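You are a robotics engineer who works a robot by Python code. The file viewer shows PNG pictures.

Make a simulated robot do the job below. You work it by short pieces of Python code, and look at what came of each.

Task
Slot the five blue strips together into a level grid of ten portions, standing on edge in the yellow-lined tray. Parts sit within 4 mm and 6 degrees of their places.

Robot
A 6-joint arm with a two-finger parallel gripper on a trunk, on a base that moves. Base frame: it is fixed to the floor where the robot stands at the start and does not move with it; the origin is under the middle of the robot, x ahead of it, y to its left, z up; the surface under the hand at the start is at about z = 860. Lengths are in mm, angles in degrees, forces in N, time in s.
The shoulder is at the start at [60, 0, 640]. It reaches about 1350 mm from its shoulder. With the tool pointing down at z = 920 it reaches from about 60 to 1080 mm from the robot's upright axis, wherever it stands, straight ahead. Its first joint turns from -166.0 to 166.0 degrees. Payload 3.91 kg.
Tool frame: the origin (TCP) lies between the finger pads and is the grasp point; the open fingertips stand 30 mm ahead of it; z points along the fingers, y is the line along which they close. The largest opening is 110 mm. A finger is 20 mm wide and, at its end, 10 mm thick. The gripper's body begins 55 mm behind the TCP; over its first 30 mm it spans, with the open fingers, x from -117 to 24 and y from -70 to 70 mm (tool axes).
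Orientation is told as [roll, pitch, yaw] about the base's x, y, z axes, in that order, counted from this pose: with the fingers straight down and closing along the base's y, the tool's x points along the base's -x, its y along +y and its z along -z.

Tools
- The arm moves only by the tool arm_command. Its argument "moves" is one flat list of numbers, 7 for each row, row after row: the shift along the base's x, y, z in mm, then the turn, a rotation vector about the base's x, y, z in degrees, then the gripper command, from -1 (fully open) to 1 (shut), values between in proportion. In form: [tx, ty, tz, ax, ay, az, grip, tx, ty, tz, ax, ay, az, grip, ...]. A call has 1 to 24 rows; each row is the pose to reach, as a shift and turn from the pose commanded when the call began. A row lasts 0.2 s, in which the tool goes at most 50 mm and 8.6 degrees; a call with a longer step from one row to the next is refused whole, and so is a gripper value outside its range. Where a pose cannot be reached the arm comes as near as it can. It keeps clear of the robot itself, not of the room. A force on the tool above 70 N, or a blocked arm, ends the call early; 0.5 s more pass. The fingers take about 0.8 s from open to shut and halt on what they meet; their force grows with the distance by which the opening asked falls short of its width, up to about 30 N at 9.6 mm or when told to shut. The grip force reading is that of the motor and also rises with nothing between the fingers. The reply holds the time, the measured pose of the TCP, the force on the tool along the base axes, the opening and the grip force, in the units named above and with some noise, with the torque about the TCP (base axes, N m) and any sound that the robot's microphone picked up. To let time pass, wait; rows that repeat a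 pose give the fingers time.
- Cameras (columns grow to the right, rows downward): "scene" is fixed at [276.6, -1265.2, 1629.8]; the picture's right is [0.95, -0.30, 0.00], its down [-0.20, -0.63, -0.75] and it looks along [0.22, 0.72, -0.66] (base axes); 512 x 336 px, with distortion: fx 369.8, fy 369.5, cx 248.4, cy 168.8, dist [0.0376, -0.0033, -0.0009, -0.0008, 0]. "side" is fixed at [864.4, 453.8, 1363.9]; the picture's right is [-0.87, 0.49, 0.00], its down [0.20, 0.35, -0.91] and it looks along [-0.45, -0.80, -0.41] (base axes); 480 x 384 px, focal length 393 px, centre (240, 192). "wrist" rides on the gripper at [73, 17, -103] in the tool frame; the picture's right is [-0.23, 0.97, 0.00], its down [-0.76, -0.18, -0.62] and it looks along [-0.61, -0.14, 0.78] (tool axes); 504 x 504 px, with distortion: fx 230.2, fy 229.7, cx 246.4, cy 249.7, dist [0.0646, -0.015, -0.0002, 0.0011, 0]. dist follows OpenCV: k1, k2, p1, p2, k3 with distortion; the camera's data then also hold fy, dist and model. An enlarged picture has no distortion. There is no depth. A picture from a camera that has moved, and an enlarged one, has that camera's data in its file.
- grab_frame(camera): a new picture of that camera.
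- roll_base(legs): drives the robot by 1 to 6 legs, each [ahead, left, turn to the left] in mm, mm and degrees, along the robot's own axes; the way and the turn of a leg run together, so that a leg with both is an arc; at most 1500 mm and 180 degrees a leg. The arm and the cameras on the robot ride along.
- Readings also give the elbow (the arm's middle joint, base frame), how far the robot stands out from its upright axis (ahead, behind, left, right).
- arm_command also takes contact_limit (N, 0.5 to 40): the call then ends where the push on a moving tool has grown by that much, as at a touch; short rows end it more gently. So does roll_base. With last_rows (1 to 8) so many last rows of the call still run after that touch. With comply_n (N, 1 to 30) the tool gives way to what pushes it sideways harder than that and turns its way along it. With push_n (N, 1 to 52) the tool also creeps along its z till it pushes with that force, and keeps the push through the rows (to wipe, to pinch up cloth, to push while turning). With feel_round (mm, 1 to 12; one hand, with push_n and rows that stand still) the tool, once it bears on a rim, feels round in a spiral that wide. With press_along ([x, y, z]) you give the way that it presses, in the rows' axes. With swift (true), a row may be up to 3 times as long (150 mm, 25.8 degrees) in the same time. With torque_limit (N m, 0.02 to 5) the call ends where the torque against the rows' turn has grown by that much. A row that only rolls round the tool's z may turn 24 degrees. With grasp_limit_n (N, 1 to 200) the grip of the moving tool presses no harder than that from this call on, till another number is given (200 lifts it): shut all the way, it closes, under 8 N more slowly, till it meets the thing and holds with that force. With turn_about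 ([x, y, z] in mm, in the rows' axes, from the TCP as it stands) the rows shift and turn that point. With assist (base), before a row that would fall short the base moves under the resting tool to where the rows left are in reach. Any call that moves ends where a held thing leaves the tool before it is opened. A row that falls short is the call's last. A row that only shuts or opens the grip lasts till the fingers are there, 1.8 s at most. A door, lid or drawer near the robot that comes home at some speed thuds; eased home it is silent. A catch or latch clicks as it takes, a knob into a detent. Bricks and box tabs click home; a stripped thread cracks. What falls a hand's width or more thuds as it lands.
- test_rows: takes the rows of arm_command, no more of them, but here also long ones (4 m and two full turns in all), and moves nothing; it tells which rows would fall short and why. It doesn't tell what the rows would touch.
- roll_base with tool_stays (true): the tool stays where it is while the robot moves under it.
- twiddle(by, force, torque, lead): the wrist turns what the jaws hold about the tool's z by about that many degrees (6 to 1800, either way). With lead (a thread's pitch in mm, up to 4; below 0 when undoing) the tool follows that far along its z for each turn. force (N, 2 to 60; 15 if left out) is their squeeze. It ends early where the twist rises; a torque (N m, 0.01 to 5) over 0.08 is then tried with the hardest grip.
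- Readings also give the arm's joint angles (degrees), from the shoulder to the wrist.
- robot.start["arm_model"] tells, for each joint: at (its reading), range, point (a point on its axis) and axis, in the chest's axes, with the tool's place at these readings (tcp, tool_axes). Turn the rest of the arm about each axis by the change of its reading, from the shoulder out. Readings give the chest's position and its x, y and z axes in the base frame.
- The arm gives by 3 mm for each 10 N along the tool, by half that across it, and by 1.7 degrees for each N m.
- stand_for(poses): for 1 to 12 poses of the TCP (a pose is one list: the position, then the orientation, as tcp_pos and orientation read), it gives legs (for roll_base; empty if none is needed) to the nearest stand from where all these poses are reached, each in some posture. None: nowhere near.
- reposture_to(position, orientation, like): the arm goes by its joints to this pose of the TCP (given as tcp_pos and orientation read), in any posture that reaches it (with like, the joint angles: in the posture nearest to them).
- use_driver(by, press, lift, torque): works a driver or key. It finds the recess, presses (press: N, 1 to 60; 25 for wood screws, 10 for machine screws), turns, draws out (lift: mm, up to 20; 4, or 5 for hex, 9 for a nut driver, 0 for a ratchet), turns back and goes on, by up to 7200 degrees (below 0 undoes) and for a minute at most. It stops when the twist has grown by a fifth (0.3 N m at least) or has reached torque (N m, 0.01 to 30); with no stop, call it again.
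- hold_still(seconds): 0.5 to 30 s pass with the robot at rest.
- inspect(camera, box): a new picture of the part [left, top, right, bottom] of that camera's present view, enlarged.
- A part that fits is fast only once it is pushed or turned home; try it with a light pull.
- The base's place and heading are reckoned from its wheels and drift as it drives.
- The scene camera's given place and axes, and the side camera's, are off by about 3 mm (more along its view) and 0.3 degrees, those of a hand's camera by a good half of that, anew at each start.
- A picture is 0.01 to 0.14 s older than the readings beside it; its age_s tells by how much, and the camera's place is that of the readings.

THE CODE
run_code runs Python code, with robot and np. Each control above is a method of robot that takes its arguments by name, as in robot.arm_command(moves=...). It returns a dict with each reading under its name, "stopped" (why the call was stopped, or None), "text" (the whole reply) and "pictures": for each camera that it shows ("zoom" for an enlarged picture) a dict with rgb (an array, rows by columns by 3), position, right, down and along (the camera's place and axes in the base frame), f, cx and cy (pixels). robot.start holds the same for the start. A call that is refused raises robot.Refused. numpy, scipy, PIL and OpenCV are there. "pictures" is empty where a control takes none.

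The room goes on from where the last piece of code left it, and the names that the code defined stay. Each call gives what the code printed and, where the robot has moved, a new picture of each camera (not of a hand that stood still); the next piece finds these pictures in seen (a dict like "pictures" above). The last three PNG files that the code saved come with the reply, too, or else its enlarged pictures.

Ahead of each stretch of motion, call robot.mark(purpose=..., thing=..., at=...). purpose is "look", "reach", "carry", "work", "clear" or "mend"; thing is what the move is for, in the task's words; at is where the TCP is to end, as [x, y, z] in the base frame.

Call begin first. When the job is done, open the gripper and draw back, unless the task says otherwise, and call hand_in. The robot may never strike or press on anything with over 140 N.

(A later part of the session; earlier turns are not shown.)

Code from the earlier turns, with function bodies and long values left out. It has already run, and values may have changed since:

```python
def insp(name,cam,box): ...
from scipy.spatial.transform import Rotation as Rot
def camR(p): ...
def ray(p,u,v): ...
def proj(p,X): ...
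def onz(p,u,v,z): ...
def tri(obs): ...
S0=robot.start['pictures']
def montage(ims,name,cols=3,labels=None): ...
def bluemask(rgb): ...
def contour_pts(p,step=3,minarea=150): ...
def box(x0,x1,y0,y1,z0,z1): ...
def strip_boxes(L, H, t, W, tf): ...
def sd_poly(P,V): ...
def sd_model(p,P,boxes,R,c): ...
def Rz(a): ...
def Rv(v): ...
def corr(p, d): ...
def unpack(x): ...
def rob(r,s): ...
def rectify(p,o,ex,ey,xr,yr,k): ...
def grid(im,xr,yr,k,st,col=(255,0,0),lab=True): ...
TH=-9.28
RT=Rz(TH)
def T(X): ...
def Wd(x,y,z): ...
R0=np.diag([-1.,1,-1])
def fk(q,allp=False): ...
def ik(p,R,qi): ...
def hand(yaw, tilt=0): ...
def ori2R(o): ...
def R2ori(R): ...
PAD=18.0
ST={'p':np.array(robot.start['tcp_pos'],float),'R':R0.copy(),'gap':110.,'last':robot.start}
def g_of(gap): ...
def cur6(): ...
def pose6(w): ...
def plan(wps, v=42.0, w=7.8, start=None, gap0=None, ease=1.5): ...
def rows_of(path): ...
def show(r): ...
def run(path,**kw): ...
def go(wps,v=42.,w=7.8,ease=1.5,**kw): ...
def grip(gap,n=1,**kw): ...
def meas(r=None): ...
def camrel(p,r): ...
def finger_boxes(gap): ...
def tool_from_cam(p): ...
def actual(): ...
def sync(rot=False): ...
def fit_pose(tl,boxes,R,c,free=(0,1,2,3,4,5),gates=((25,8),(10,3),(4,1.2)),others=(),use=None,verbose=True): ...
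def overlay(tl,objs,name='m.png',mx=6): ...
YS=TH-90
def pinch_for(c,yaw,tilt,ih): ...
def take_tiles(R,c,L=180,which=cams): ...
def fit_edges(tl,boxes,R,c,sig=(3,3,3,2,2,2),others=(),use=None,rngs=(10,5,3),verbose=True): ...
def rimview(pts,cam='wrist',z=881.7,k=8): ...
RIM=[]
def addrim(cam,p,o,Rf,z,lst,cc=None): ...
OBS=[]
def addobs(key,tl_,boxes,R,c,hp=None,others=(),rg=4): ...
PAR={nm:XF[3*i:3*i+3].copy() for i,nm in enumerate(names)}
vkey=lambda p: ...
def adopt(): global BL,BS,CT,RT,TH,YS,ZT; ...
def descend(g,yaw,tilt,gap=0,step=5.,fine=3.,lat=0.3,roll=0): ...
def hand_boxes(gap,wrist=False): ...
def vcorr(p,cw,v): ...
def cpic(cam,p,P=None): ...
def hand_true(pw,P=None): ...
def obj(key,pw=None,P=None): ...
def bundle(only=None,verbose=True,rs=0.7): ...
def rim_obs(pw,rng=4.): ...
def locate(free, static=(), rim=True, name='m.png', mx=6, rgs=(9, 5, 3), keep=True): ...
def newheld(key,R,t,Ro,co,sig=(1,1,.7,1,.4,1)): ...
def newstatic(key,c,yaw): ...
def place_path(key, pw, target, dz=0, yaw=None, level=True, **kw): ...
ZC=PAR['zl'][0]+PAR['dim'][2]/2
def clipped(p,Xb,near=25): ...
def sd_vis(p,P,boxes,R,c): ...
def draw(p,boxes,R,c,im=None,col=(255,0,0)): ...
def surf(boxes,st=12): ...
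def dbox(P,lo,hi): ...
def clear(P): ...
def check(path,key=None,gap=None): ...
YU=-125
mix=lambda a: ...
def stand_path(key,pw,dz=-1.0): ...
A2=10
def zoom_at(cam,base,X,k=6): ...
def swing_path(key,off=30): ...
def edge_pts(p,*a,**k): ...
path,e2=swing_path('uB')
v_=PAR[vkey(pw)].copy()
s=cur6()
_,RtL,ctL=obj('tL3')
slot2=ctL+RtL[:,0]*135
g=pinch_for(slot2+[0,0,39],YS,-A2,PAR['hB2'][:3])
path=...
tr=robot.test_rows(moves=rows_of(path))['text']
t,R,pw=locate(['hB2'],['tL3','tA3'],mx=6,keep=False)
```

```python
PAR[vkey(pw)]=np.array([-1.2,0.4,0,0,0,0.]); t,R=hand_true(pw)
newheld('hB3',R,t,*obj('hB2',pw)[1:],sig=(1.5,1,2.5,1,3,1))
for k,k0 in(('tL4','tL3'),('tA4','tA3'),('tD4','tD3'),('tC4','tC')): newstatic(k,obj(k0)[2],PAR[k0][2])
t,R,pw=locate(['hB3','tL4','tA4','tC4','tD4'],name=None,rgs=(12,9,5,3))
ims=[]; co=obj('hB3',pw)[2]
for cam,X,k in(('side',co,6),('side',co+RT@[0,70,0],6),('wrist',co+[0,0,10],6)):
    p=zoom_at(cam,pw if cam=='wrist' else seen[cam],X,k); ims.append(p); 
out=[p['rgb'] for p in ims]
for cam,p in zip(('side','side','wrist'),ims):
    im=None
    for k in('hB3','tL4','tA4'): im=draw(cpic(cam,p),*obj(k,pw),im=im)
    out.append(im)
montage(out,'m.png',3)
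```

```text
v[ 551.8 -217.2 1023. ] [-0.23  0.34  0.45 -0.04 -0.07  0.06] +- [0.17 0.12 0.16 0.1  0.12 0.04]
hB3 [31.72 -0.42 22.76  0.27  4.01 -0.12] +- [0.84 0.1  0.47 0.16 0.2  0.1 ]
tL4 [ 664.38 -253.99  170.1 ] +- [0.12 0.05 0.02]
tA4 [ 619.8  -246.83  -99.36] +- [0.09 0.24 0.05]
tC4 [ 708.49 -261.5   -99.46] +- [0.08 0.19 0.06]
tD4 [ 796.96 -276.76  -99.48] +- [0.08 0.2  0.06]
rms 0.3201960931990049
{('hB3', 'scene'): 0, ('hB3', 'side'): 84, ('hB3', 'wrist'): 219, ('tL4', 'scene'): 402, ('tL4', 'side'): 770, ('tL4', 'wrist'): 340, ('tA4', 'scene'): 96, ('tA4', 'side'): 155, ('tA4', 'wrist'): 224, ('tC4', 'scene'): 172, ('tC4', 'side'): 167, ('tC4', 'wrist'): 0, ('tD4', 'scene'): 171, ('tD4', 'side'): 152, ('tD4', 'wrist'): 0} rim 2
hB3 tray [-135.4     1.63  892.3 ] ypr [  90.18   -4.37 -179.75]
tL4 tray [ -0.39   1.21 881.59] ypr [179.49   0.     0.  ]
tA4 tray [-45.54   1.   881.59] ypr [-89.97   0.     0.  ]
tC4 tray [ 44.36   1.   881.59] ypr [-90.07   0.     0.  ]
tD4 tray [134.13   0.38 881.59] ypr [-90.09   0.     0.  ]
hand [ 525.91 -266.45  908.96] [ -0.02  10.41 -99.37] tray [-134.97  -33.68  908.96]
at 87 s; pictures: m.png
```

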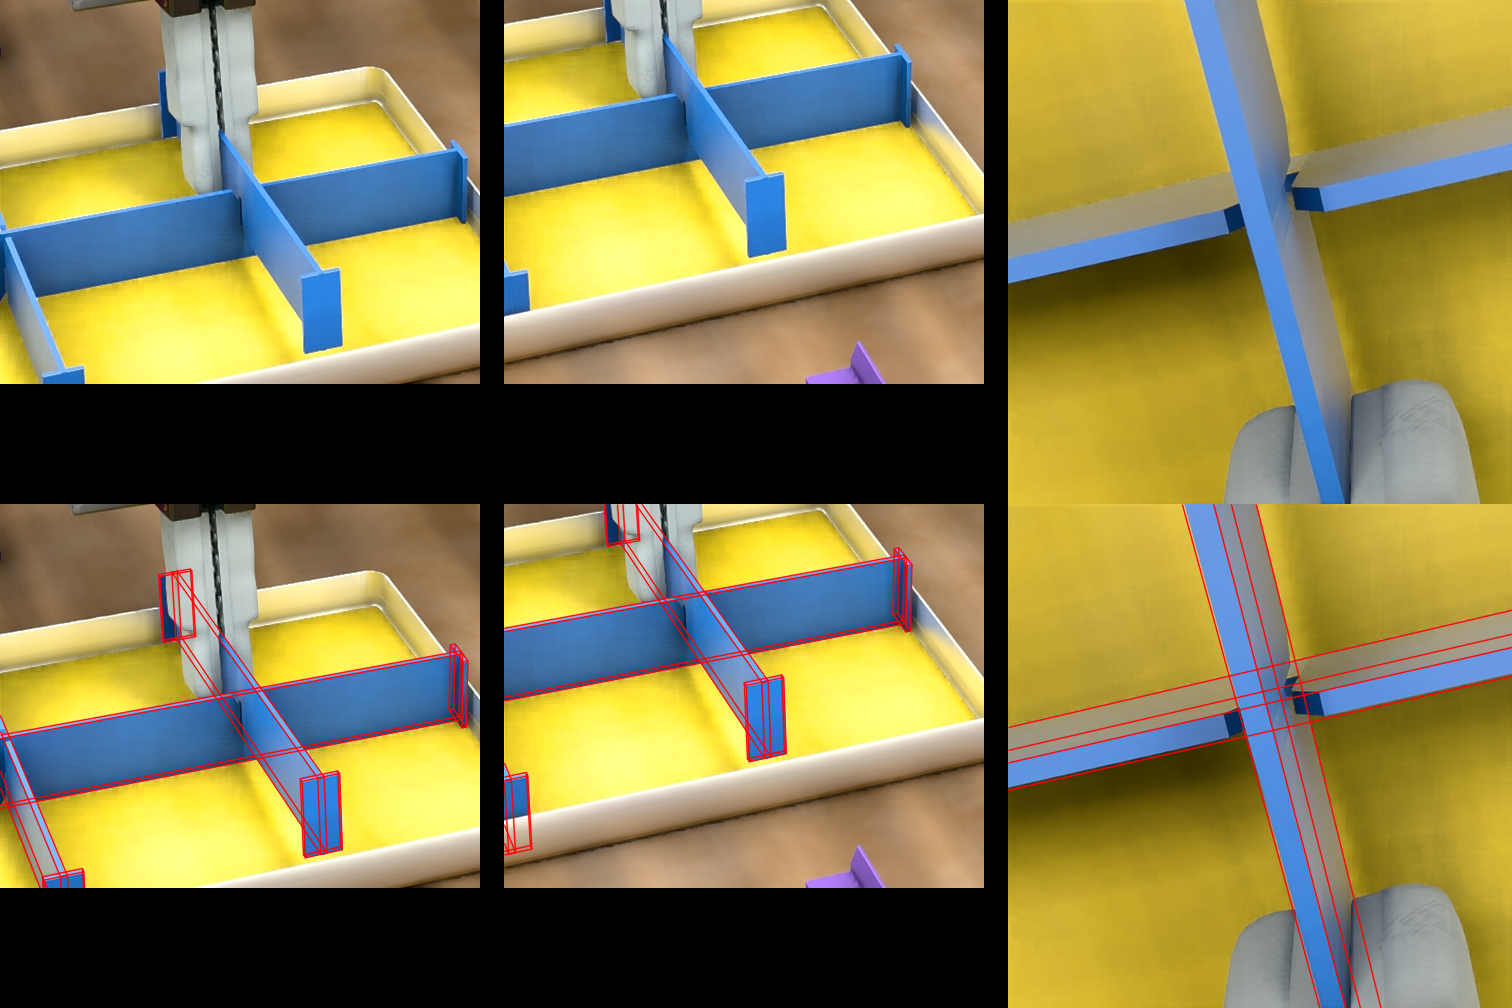

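```python
def pose_for(key,pw,target,frac=1.):
    t,R=hand_true(pw); _,Ro,co=obj(key,pw); e=Ro[:,2]*np.sign(Ro[2,2])
    dR=Rot.from_rotvec(Rot.align_vectors([[0,0,1]],[e])[0].as_rotvec()*frac).as_matrix()
    R2=dR@R; t2=np.array(target)-dR@(co-t); y,pi,ro=Rot.from_matrix(R2@R0.T).as_euler('ZYX',degrees=True)
    return np.r_[t2+R2[:,2]*PAD,y,-pi,ro,0]
ST['p'],ST['R']=t.copy(),R.copy()
path=[pose_for('hB3',pw,Wd(-135.4,y,z),f) for y,z,f in((0.5,892.4,0),(-0.5,892.4,0.1),(-0.7,892.3,0.4),(-0.7,892.0,0.7),(-0.7,891.3,1))]
robot.mark(purpose='mend',thing='fourth short blue strip',at=[float(v) for v in pose6(path[-1])[0]])
r=run(path,contact_limit=3)
t,R,pw=actual(); PAR[vkey(pw)]=np.array([-0.3,0.3,0.4,0,0,0.]); t,R=hand_true(pw)
newheld('hB4',R,t,*obj('hB3',pw)[1:],sig=(1,1,1.5,1,2,1))
for k,k0 in(('tL5','tL4'),('tA5','tA4'),('tD5','tD4'),('tC5','tC4')): newstatic(k,obj(k0)[2],PAR[k0][2])
t,R,pw=locate(['hB4','tL5','tA5','tC5','tD5'],name=None,rgs=(14,9,5,3))
def crossview(keys):
    co=obj(keys[0],pw)[2]; out=[]
    for cam,X,k in(('side',co+RT@[0,40,0],6),('wrist',co+[0,0,10],6),('scene',co+RT@[0,40,0],6)):
        p=zoom_at(cam,pw if cam=='wrist' else S0[cam],X,k); im=None
        for k in keys: im=draw(cpic(cam,p),*obj(k,pw),im=im)
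        out.append((p['rgb'],im))
    montage([o[0] for o in out]+[o[1] for o in out],'m.png',3)
crossview(['hB4','tL5','tA5'])
```

```text
t 88.4 tcp [525.3, -267.6, 911.2] [0.6, 5.8, -99.2] | cmd [ 525.67 -267.39  910.6 ] [  0.25   6.04 -99.34] | F [-0.2, -0.4, -1.0] [0.01, 0.0, 0.0] gap 1.0 30.2 q [31.9, -4.2, 0.0, 111.5, 5.7, 74.3, 65.7] stopped None
{"joints allow a turn about the tool's z of": [100.0, -230.0]}
v[ 552.2 -209.6 1020.2] [ 0.09  0.94  1.02  0.01  0.11 -0.06] +- [0.17 0.11 0.14 0.1  0.11 0.05]
hB4 [31.39 -0.01 19.58  0.27 -0.61  0.01] +- [0.75 0.08 0.24 0.19 0.44 0.1 ]
tL5 [ 664.65 -254.69  170.37] +- [0.12 0.05 0.02]
tA5 [ 620.04 -246.88  -99.39] +- [0.09 0.24 0.05]
tC5 [ 708.6  -261.71  -99.47] +- [0.08 0.18 0.05]
tD5 [ 797.18 -276.81  -99.49] +- [0.08 0.19 0.06]
rms 0.33241337534357945
{('hB4', 'scene'): 42, ('hB4', 'side'): 59, ('hB4', 'wrist'): 139, ('tL5', 'scene'): 396, ('tL5', 'side'): 775, ('tL5', 'wrist'): 349, ('tA5', 'scene'): 101, ('tA5', 'side'): 153, ('tA5', 'wrist'): 217, ('tC5', 'scene'): 172, ('tC5', 'side'): 166, ('tC5', 'wrist'): 0, ('tD5', 'scene'): 171, ('tD5', 'side'): 156, ('tD5', 'wrist'): 0} rim 3
hB4 tray [-134.3    -1.54  894.97] ypr [ 90.07   0.92 179.92]
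tL5 tray [ -0.01   0.57 881.59] ypr [179.77   0.     0.  ]
tA5 tray [-45.29   0.99 881.59] ypr [-90.   0.   0.]
tC5 tray [ 44.5    0.81 881.59] ypr [-90.07   0.     0.  ]
tD5 tray [134.35   0.37 881.59] ypr [-90.1   0.    0. ]
hand [ 526.34 -267.59  911.31] [  0.35   5.73 -99.29] tray [-134.36  -34.73  911.31]
at 88 s; pictures: scene, wrist, side, m.png
```

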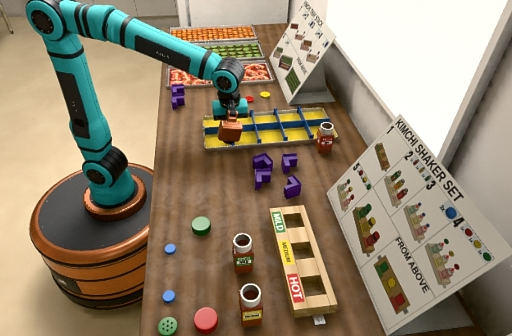

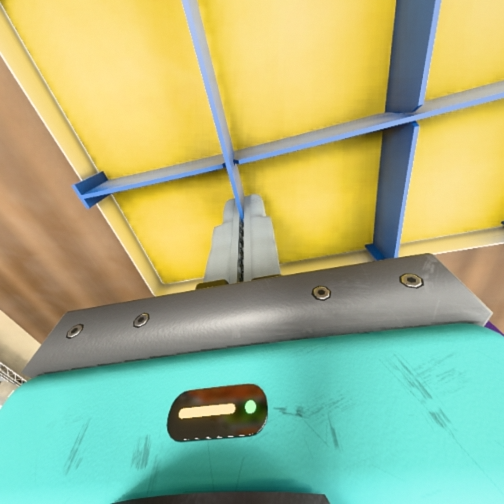

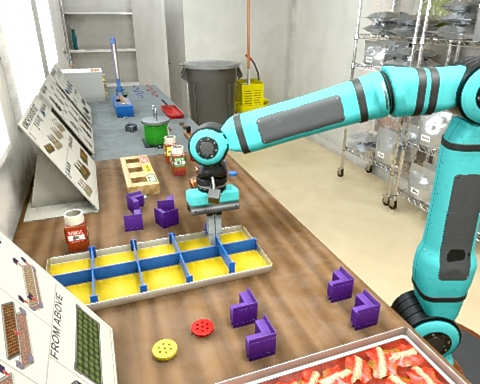

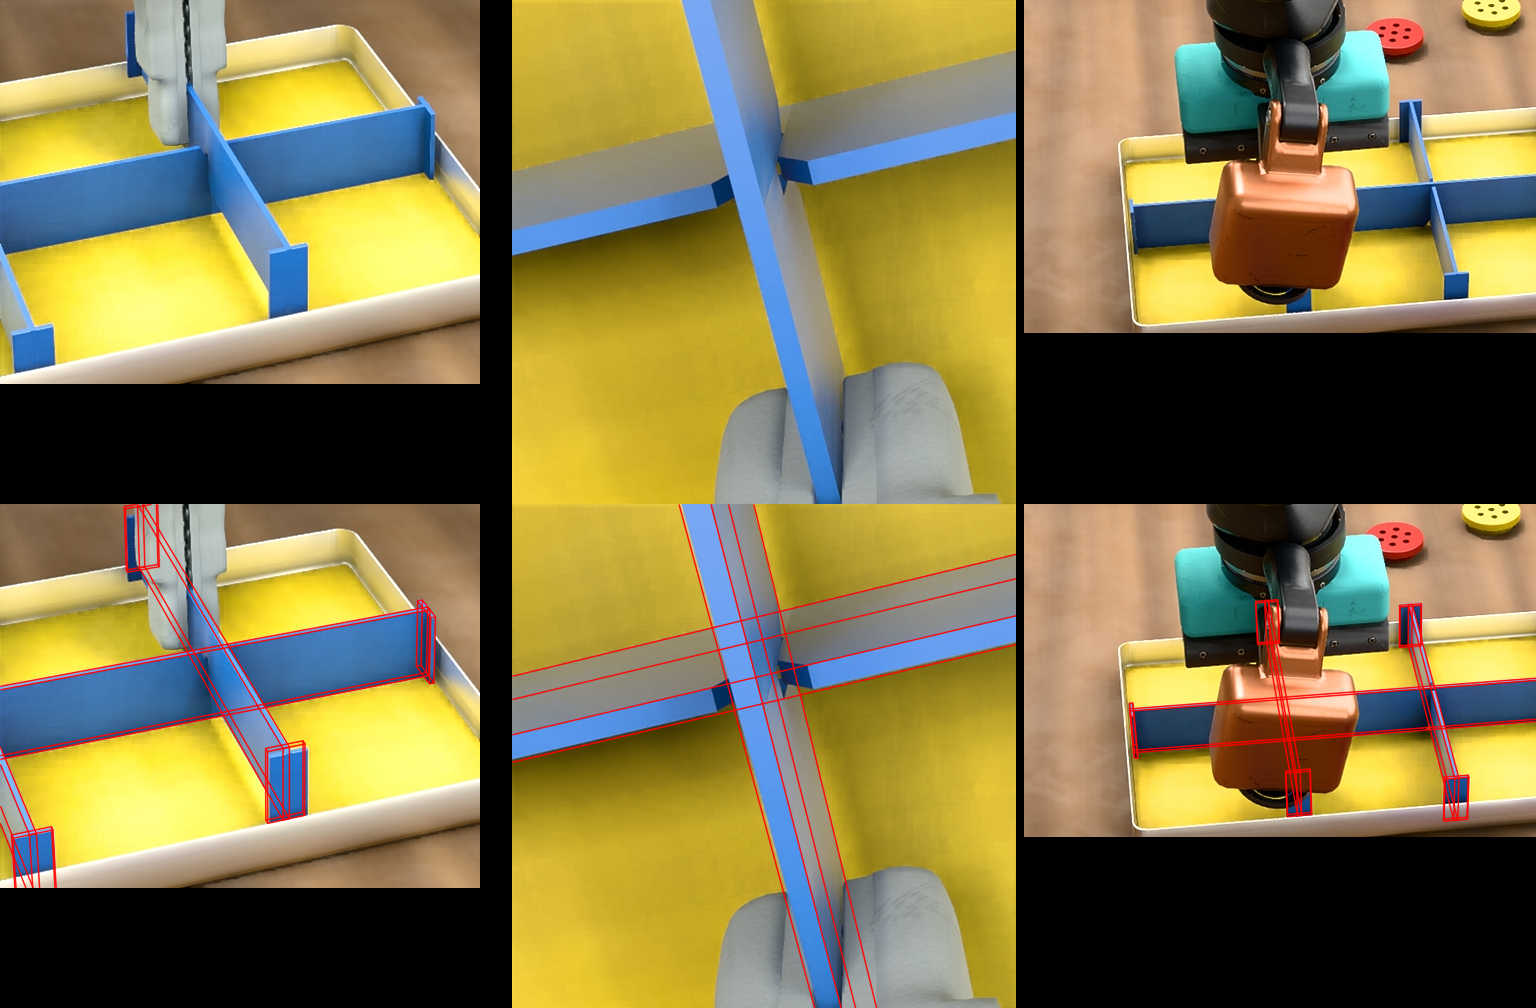

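```python
vk=vkey(pw); OBS[:]=[o for o in OBS if not(o[0] in('hB4','tL5','tA5','tC5','tD5'))]; RIM[:]=[o for o in RIM if vkey(o[1])!=vk]
PAR[vk]=np.array([-0.3,0.3,0.4,0,0,0.]); t,R=hand_true(pw)
newheld('hB4',R,t,*obj('hB3',pw)[1:],sig=(.7,1,.4,1,.4,1)); PAR['hB4'][1]=-0.4
t,R,pw=locate(['hB4','tL5','tA5','tC5','tD5'],name=None,rgs=(4,3,2.5))
crossview(['hB4','tL5','tA5'])
b_,R_,c_=obj('tL5'); fit_edges(take_tiles(R_,c_,444,('scene','side')),b_,R_,c_,sig=(2,2,2,3,3,1),others=[obj(k,pw) for k in('hB4','tA5','tC5','tD5')]+[(hand_boxes(0),R,t)],rngs=(5,3));
```

```text
v[ 552.2 -209.6 1020.2] [-0.09  0.98  1.11 -0.01 -0.   -0.03] +- [0.14 0.11 0.13 0.09 0.1  0.04]
hB4 [31.86 -0.3  22.62  0.18 -0.03 -0.15] +- [0.54 0.08 0.34 0.18 0.28 0.09]
tL5 [ 664.64 -254.69  170.38] +- [0.13 0.06 0.02]
tA5 [ 620.05 -246.83  -99.37] +- [0.08 0.22 0.05]
tC5 [ 708.6  -261.71  -99.46] +- [0.08 0.19 0.06]
tD5 [ 797.17 -276.82  -99.48] +- [0.08 0.2  0.06]
rms 0.29783982987088864
{('hB4', 'scene'): 28, ('hB4', 'side'): 57, ('hB4', 'wrist'): 142, ('tL5', 'scene'): 398, ('tL5', 'side'): 775, ('tL5', 'wrist'): 354, ('tA5', 'scene'): 127, ('tA5', 'side'): 155, ('tA5', 'wrist'): 230, ('tC5', 'scene'): 171, ('tC5', 'side'): 166, ('tC5', 'wrist'): 0, ('tD5', 'scene'): 171, ('tD5', 'side'): 156, ('tD5', 'wrist'): 0} rim 3
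hB4 tray [-134.75   -0.77  892.07] ypr [ 90.26   0.35 179.7 ]
tL5 tray [ -0.02   0.56 881.59] ypr [179.77   0.     0.  ]
tA5 tray [-45.29   1.04 881.59] ypr [-89.98   0.     0.  ]
tC5 tray [ 44.5    0.81 881.59] ypr [-90.07   0.     0.  ]
tD5 tray [134.35   0.35 881.59] ypr [-90.09   0.     0.  ]
hand [ 526.16 -267.56  911.4 ] [  0.46   5.72 -99.25] tray [-134.55  -34.72  911.4 ]
rms 0.27 {'scene': 568, 'side': 1141} c [ 664.67 -254.59  881.69] tray [ -0.     0.67 881.69] ypr [170.39   0.02  -0.04]
at 88 s; pictures: m.png
```

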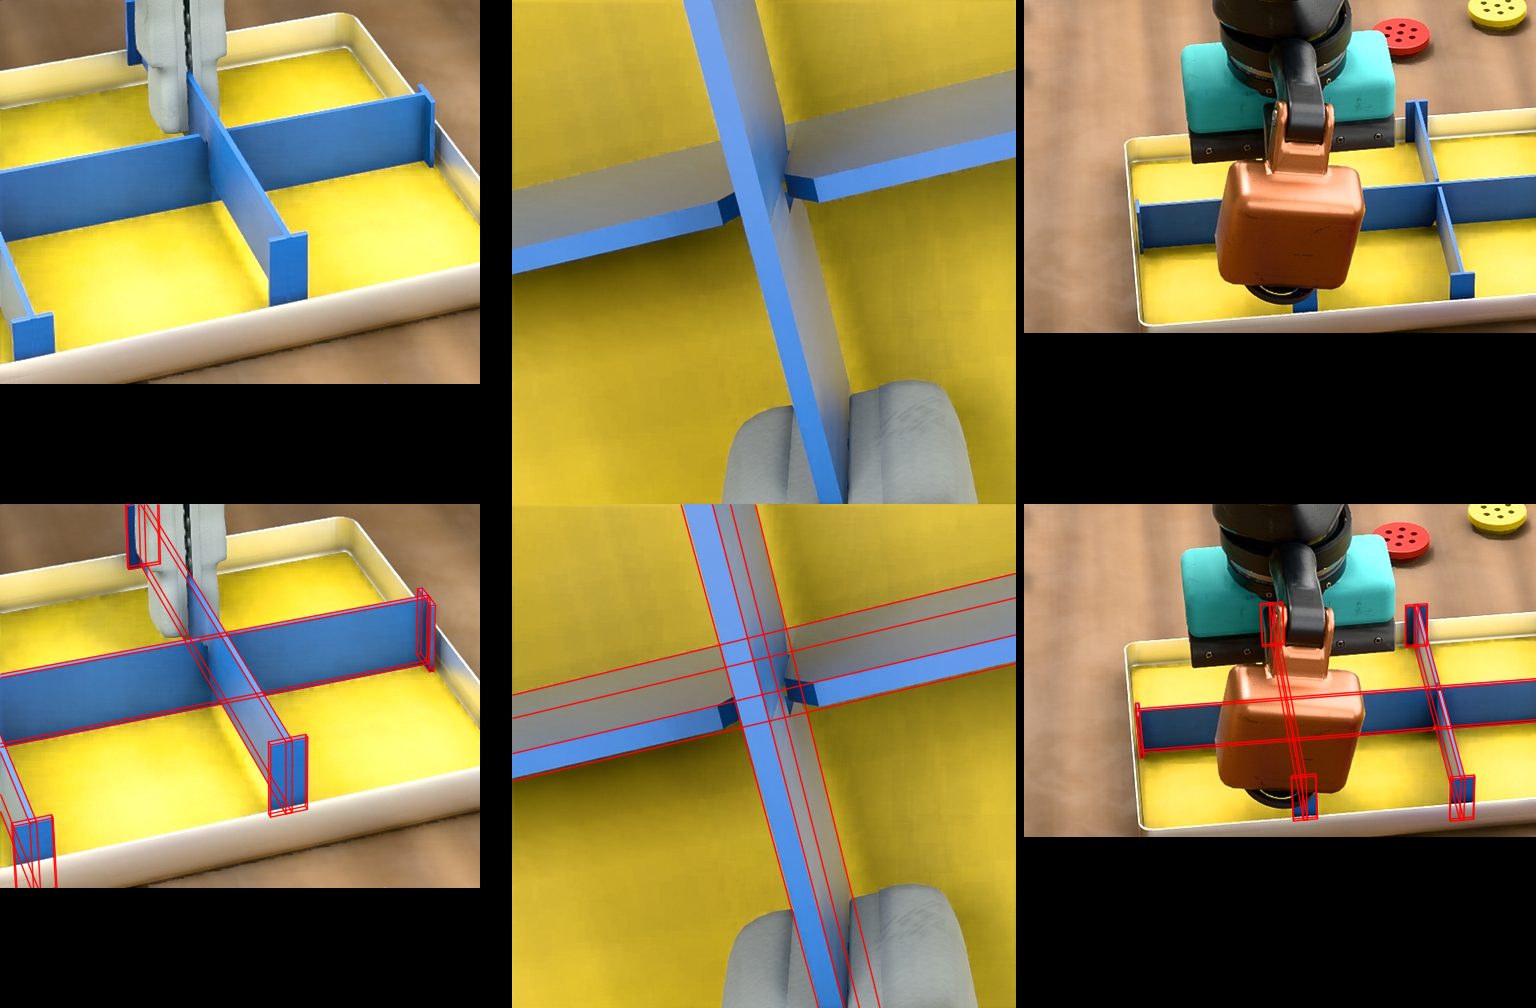

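```python
path=place_path('hB4',pw,Wd(-135.0,0.1,ZC),dz=-1.5,step=1.5,lat=0.2)
robot.mark(purpose='work',thing='fourth short blue strip',at=[float(v) for v in pose6(path[-1])[0]])
r=run(path,contact_limit=4)
t,R,pw=actual(); PAR[vkey(pw)]=np.array([-0.2,0.7,0.8,0,0,0.]); t,R=hand_true(pw)
newheld('hB5',R,t,*obj('hB4',pw)[1:],sig=(.7,1,.7,1,1,1)); PAR['hB5'][1]=-0.3
for k,k0 in(('tL6','tL5'),('tA6','tA5'),('tD6','tD5'),('tC6','tC5')): newstatic(k,obj(k0)[2],PAR[k0][2])
t,R,pw=locate(['hB5','tL6','tA6','tC6','tD6'],name=None,rgs=(6,4,3))
crossview(['hB5','tL6','tA6'])
```

```text
shift [ -0.25   0.87 -11.97] turn [0. 0. 0.]
t 91.2 tcp [526.5, -266.5, 899.8] [0.6, 6.0, -99.3] | cmd [ 526.05 -266.66  899.42] [  0.46   5.72 -99.25] | F [0.3, 0.1, 0.9] [-0.03, 0.01, 0.01] gap 1.0 29.8 q [32.0, -3.9, 0.0, 112.4, 6.1, 73.3, 65.5] stopped stopped in row 9: the force on the tool changed by as much as was asked; the commanded pose now lies on the row's line, as far along as the tool got
{"joints allow a turn about the tool's z of": [100.0, -230.0], 'stopped in row 9': "the force on the tool changed by as much as was asked; the commanded pose now lies on the row's line, as far along as the tool got"}
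time_s: 91.2
tcp_pos: [526.5, -266.5, 899.8]
orientation: [0.6, 6.0, -99.3]
wrist_force: [0.3, 0.1, 0.9]
torque: [-0.03, 0.01, 0.01]
finger_gap: 1.0
grasp_force: 29.8
joint angles: [32.0, -3.9, 0.0, 112.4, 6.1, 73.3, 65.5]
elbow: [66.9, -2.5, 1234.1]
joints allow a turn about the tool's z of: [100.0, -230.0]
robot x, y, heading: [0.9, -2.0, -0.3]
stands out: [585.0, 305.0, 305.0, 402.0]
chest position: [61.5, -0.6, 640.1]
chest axes: [[1.0, 0.0001, -0.0023], [-0.0001, 1.0, 0.0008], [0.0023, -0.0008, 1.0]]
stopped in row 9: the force on the tool changed by as much as was asked; the commanded pose now lies on the row's line, as far along as the tool got
v[ 552.  -208.1 1010.2] [-0.25 -1.14  0.44 -0.04  0.01 -0.03] +- [0.14 0.11 0.14 0.1  0.11 0.05]
hB5 [31.99 -0.33 22.53  0.09 -0.18 -0.08] +- [0.61 0.11 0.51 0.17 0.42 0.13]
tL6 [ 664.49 -254.86  170.5 ] +- [0.12 0.05 0.02]
tA6 [ 619.97 -247.16  -99.38] +- [0.09 0.24 0.05]
tC6 [ 708.56 -261.88  -99.48] +- [0.08 0.18 0.05]
tD6 [ 797.17 -276.84  -99.49] +- [0.08 0.19 0.06]
rms 0.307899803900867
{('hB5', 'scene'): 0, ('hB5', 'side'): 60, ('hB5', 'wrist'): 143, ('tL6', 'scene'): 401, ('tL6', 'side'): 769, ('tL6', 'wrist'): 332, ('tA6', 'scene'): 127, ('tA6', 'side'): 153, ('tA6', 'wrist'): 194, ('tC6', 'scene'): 168, ('tC6', 'side'): 166, ('tC6', 'wrist'): 0, ('tD6', 'scene'): 171, ('tD6', 'side'): 157, ('tD6', 'wrist'): 0} rim 2
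hB5 tray [-135.06   -0.43  881.29] ypr [ 90.14   0.17 179.62]
tL6 tray [ -0.14   0.37 881.59] ypr [179.89   0.     0.  ]
tA6 tray [-45.31   0.71 881.59] ypr [-89.98   0.     0.  ]
tC6 tray [ 44.49   0.64 881.59] ypr [-90.08   0.     0.  ]
tD6 tray [134.35   0.34 881.59] ypr [-90.1   0.    0. ]
hand [ 525.87 -267.41  900.31] [  0.46   6.08 -99.29] tray [-134.85  -34.63  900.31]
at 91 s; pictures: scene, wrist, side, m.png
```

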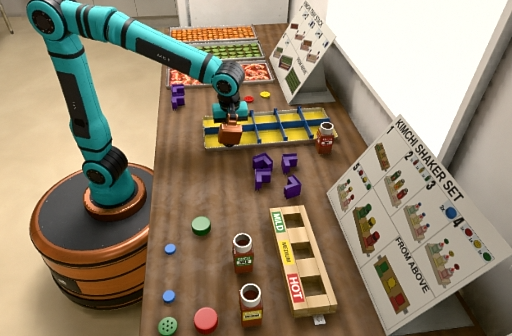

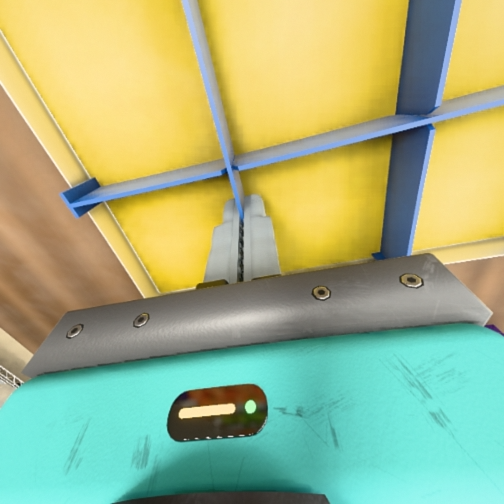

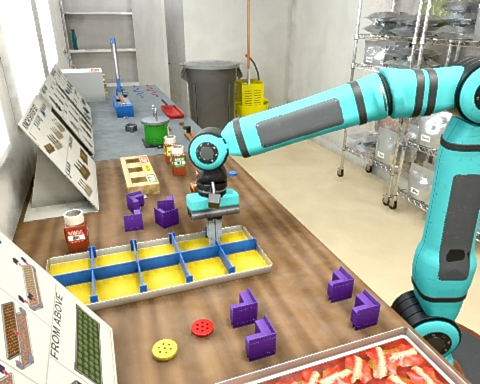

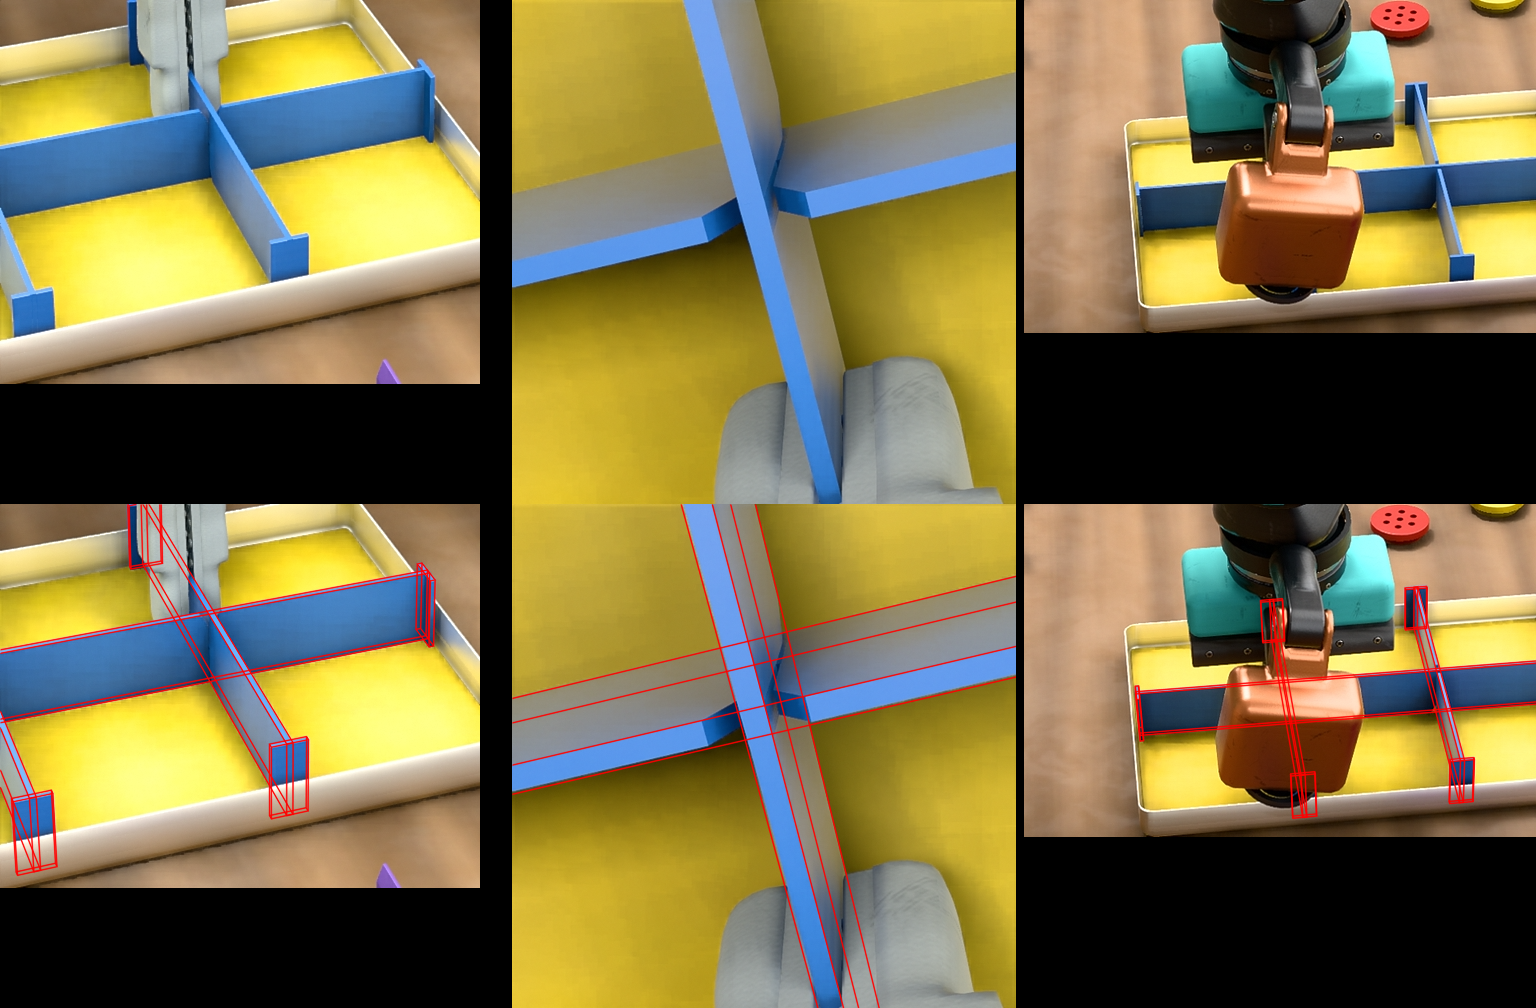

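```python
cB5=obj('hB5',pw)[2]; newstatic('tB',cB5,YS); ST['p']=t.copy(); s=cur6(); end=Wd(-230,-10,1140)
robot.mark(purpose='clear',thing='finished grid of blue strips',at=[float(end[0]),float(end[1]),1158.])
grip(20)
go([[s[0],s[1],935,YS,s[4],20],[*end,YS,0,110]])
t,R,pw=actual(); keys=['tL6','tB','tA6','tC6','tD6']
for k in keys:
    b_,R_,c_=obj(k); print(k,end=' ')
    fit_edges(take_tiles(R_,c_,444 if 'L' in k else 180,('scene','side')),b_,R_,c_,sig=(3,3,3,3,3,2),others=[obj(j) for j in keys if j!=k]+[(hand_boxes(110),R,t)],rngs=(6,3))
print('tray heading',TH,'seated centre height',ZC)
a=robot.inspect(camera='scene',box=[190,85,350,170])['pictures']['zoom']; b=robot.inspect(camera='side',box=[40,195,280,325])['pictures']['zoom']
montage([a['rgb'],b['rgb']],'final.png',2)
montage(rimview([(-220,-88),(220,88)],'scene',PAR['tray'][5])+rimview([(-220,88),(220,-88)],'side',PAR['tray'][5]),'rim.png',4)
ims=[]
for cam in('scene','side'):
    n=robot.grab_frame(camera=cam)['pictures'][cam]['rgb'].astype(float); o=S0[cam]['rgb'].astype(float)
    ims.append(np.clip(np.abs(n-o)*3,0,255).astype(np.uint8))
montage(ims,'diff.png',2)
```

```text
t 91.7 tcp [526.5, -266.9, 899.4] [0.3, 5.7, -99.3] | cmd [ 525.87 -267.41  900.31] [  0.46   5.72 -99.25] | F [-0.2, -0.2, 0.0] [0.01, 0.01, -0.01] gap 19.9 0.0 q [31.9, -3.9, 0.0, 112.4, 5.6, 73.3, 65.8] stopped None
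{'mean force': [0.01, 0.16, 0.42], "joints allow a turn about the tool's z of": [100.0, -230.0]}
t 94.2 tcp [436.8, -224.9, 1157.3] [-0.2, 0.0, -99.7] | cmd [ 436.01 -227.59 1158.  ] [  0.     0.   -99.39] | F [-0.6, -0.9, -1.0] [0.02, 0.02, 0.04] gap 110.0 0.1 q [31.0, -13.7, 0.0, 94.1, -0.1, 99.6, 68.5] stopped None
{"joints allow a turn about the tool's z of": [100.0, -240.0]}
tL6 rms 0.27 {'scene': 726, 'side': 1153} c [ 664.51 -254.79  881.66] tray [ -0.13   0.45 881.66] ypr [170.53   0.03   0.03]
tB rms 0.31 {'scene': 201, 'side': 227} c [ 531.62 -233.05  881.62] tray [-134.78    0.21  881.62] ypr [-99.22  -0.04   0.13]
tA6 rms 0.33 {'scene': 218, 'side': 210} c [ 620.08 -246.9   881.81] tray [-45.25   0.98 881.81] ypr [-99.39  -0.06   0.24]
tC6 rms 0.31 {'scene': 206, 'side': 218} c [ 708.6  -261.59  881.86] tray [ 44.48   0.93 881.86] ypr [-99.48  -0.02   0.3 ]
tD6 rms 0.33 {'scene': 206, 'side': 202} c [ 797.19 -276.36  882.02] tray [134.29   0.81 882.02] ypr [-99.51  -0.04  -0.05]
tray heading -9.390871832221542 seated centre height 881.5919805011949
at 94 s; pictures: scene, wrist, side, final.png, rim.png, diff.png
```

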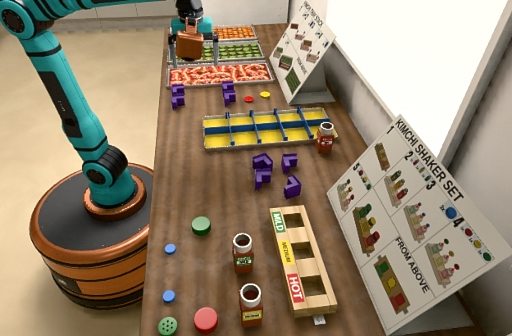

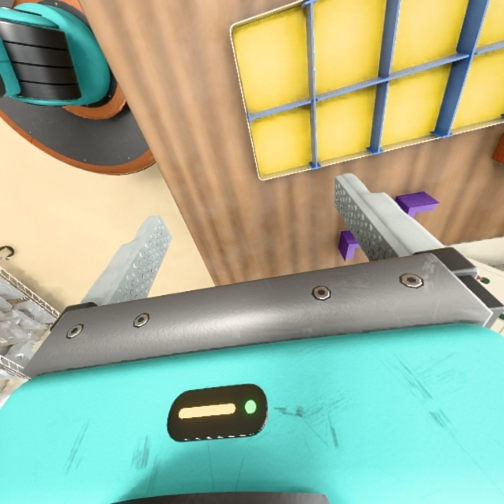

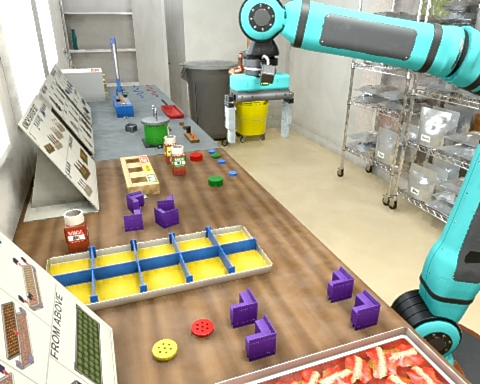

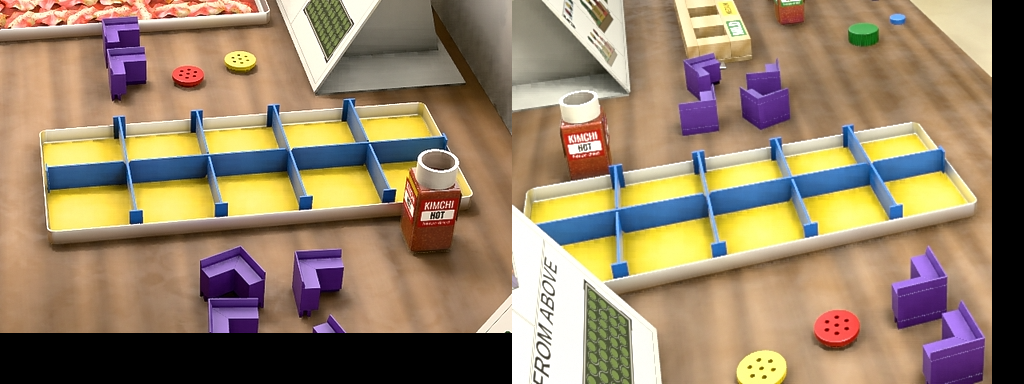

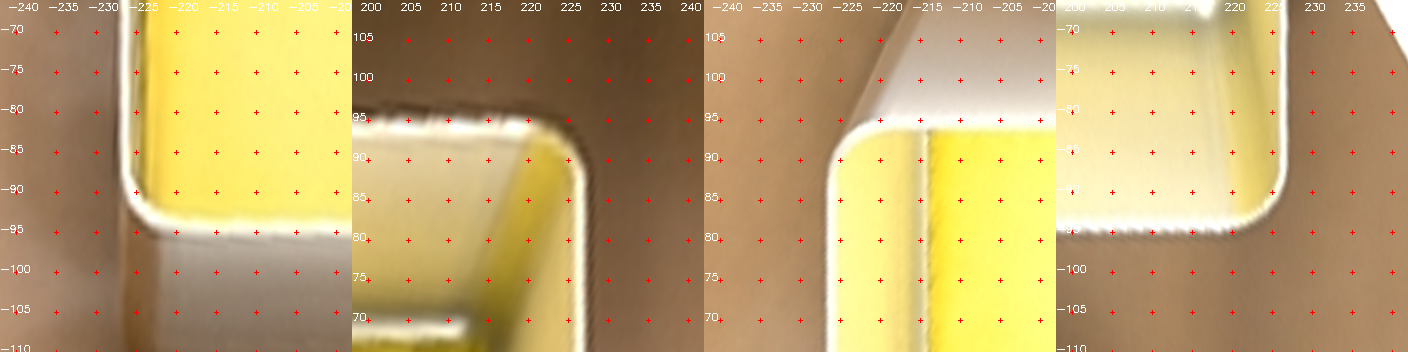

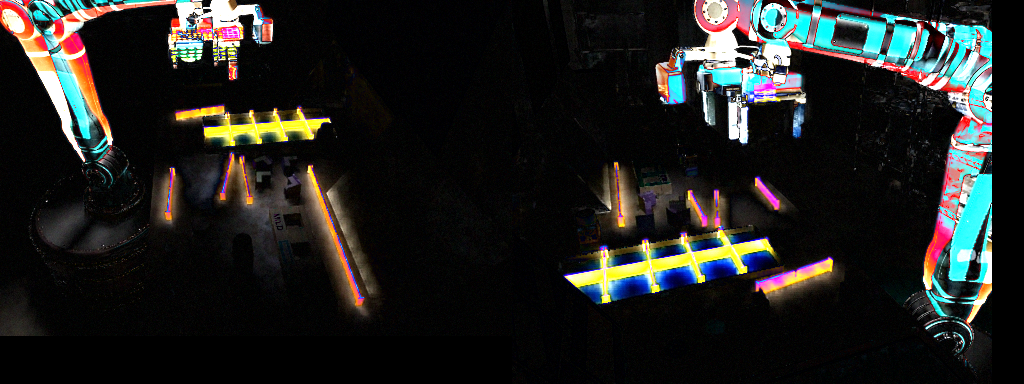

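Request:
hand_in()

```text
Handed in.
```

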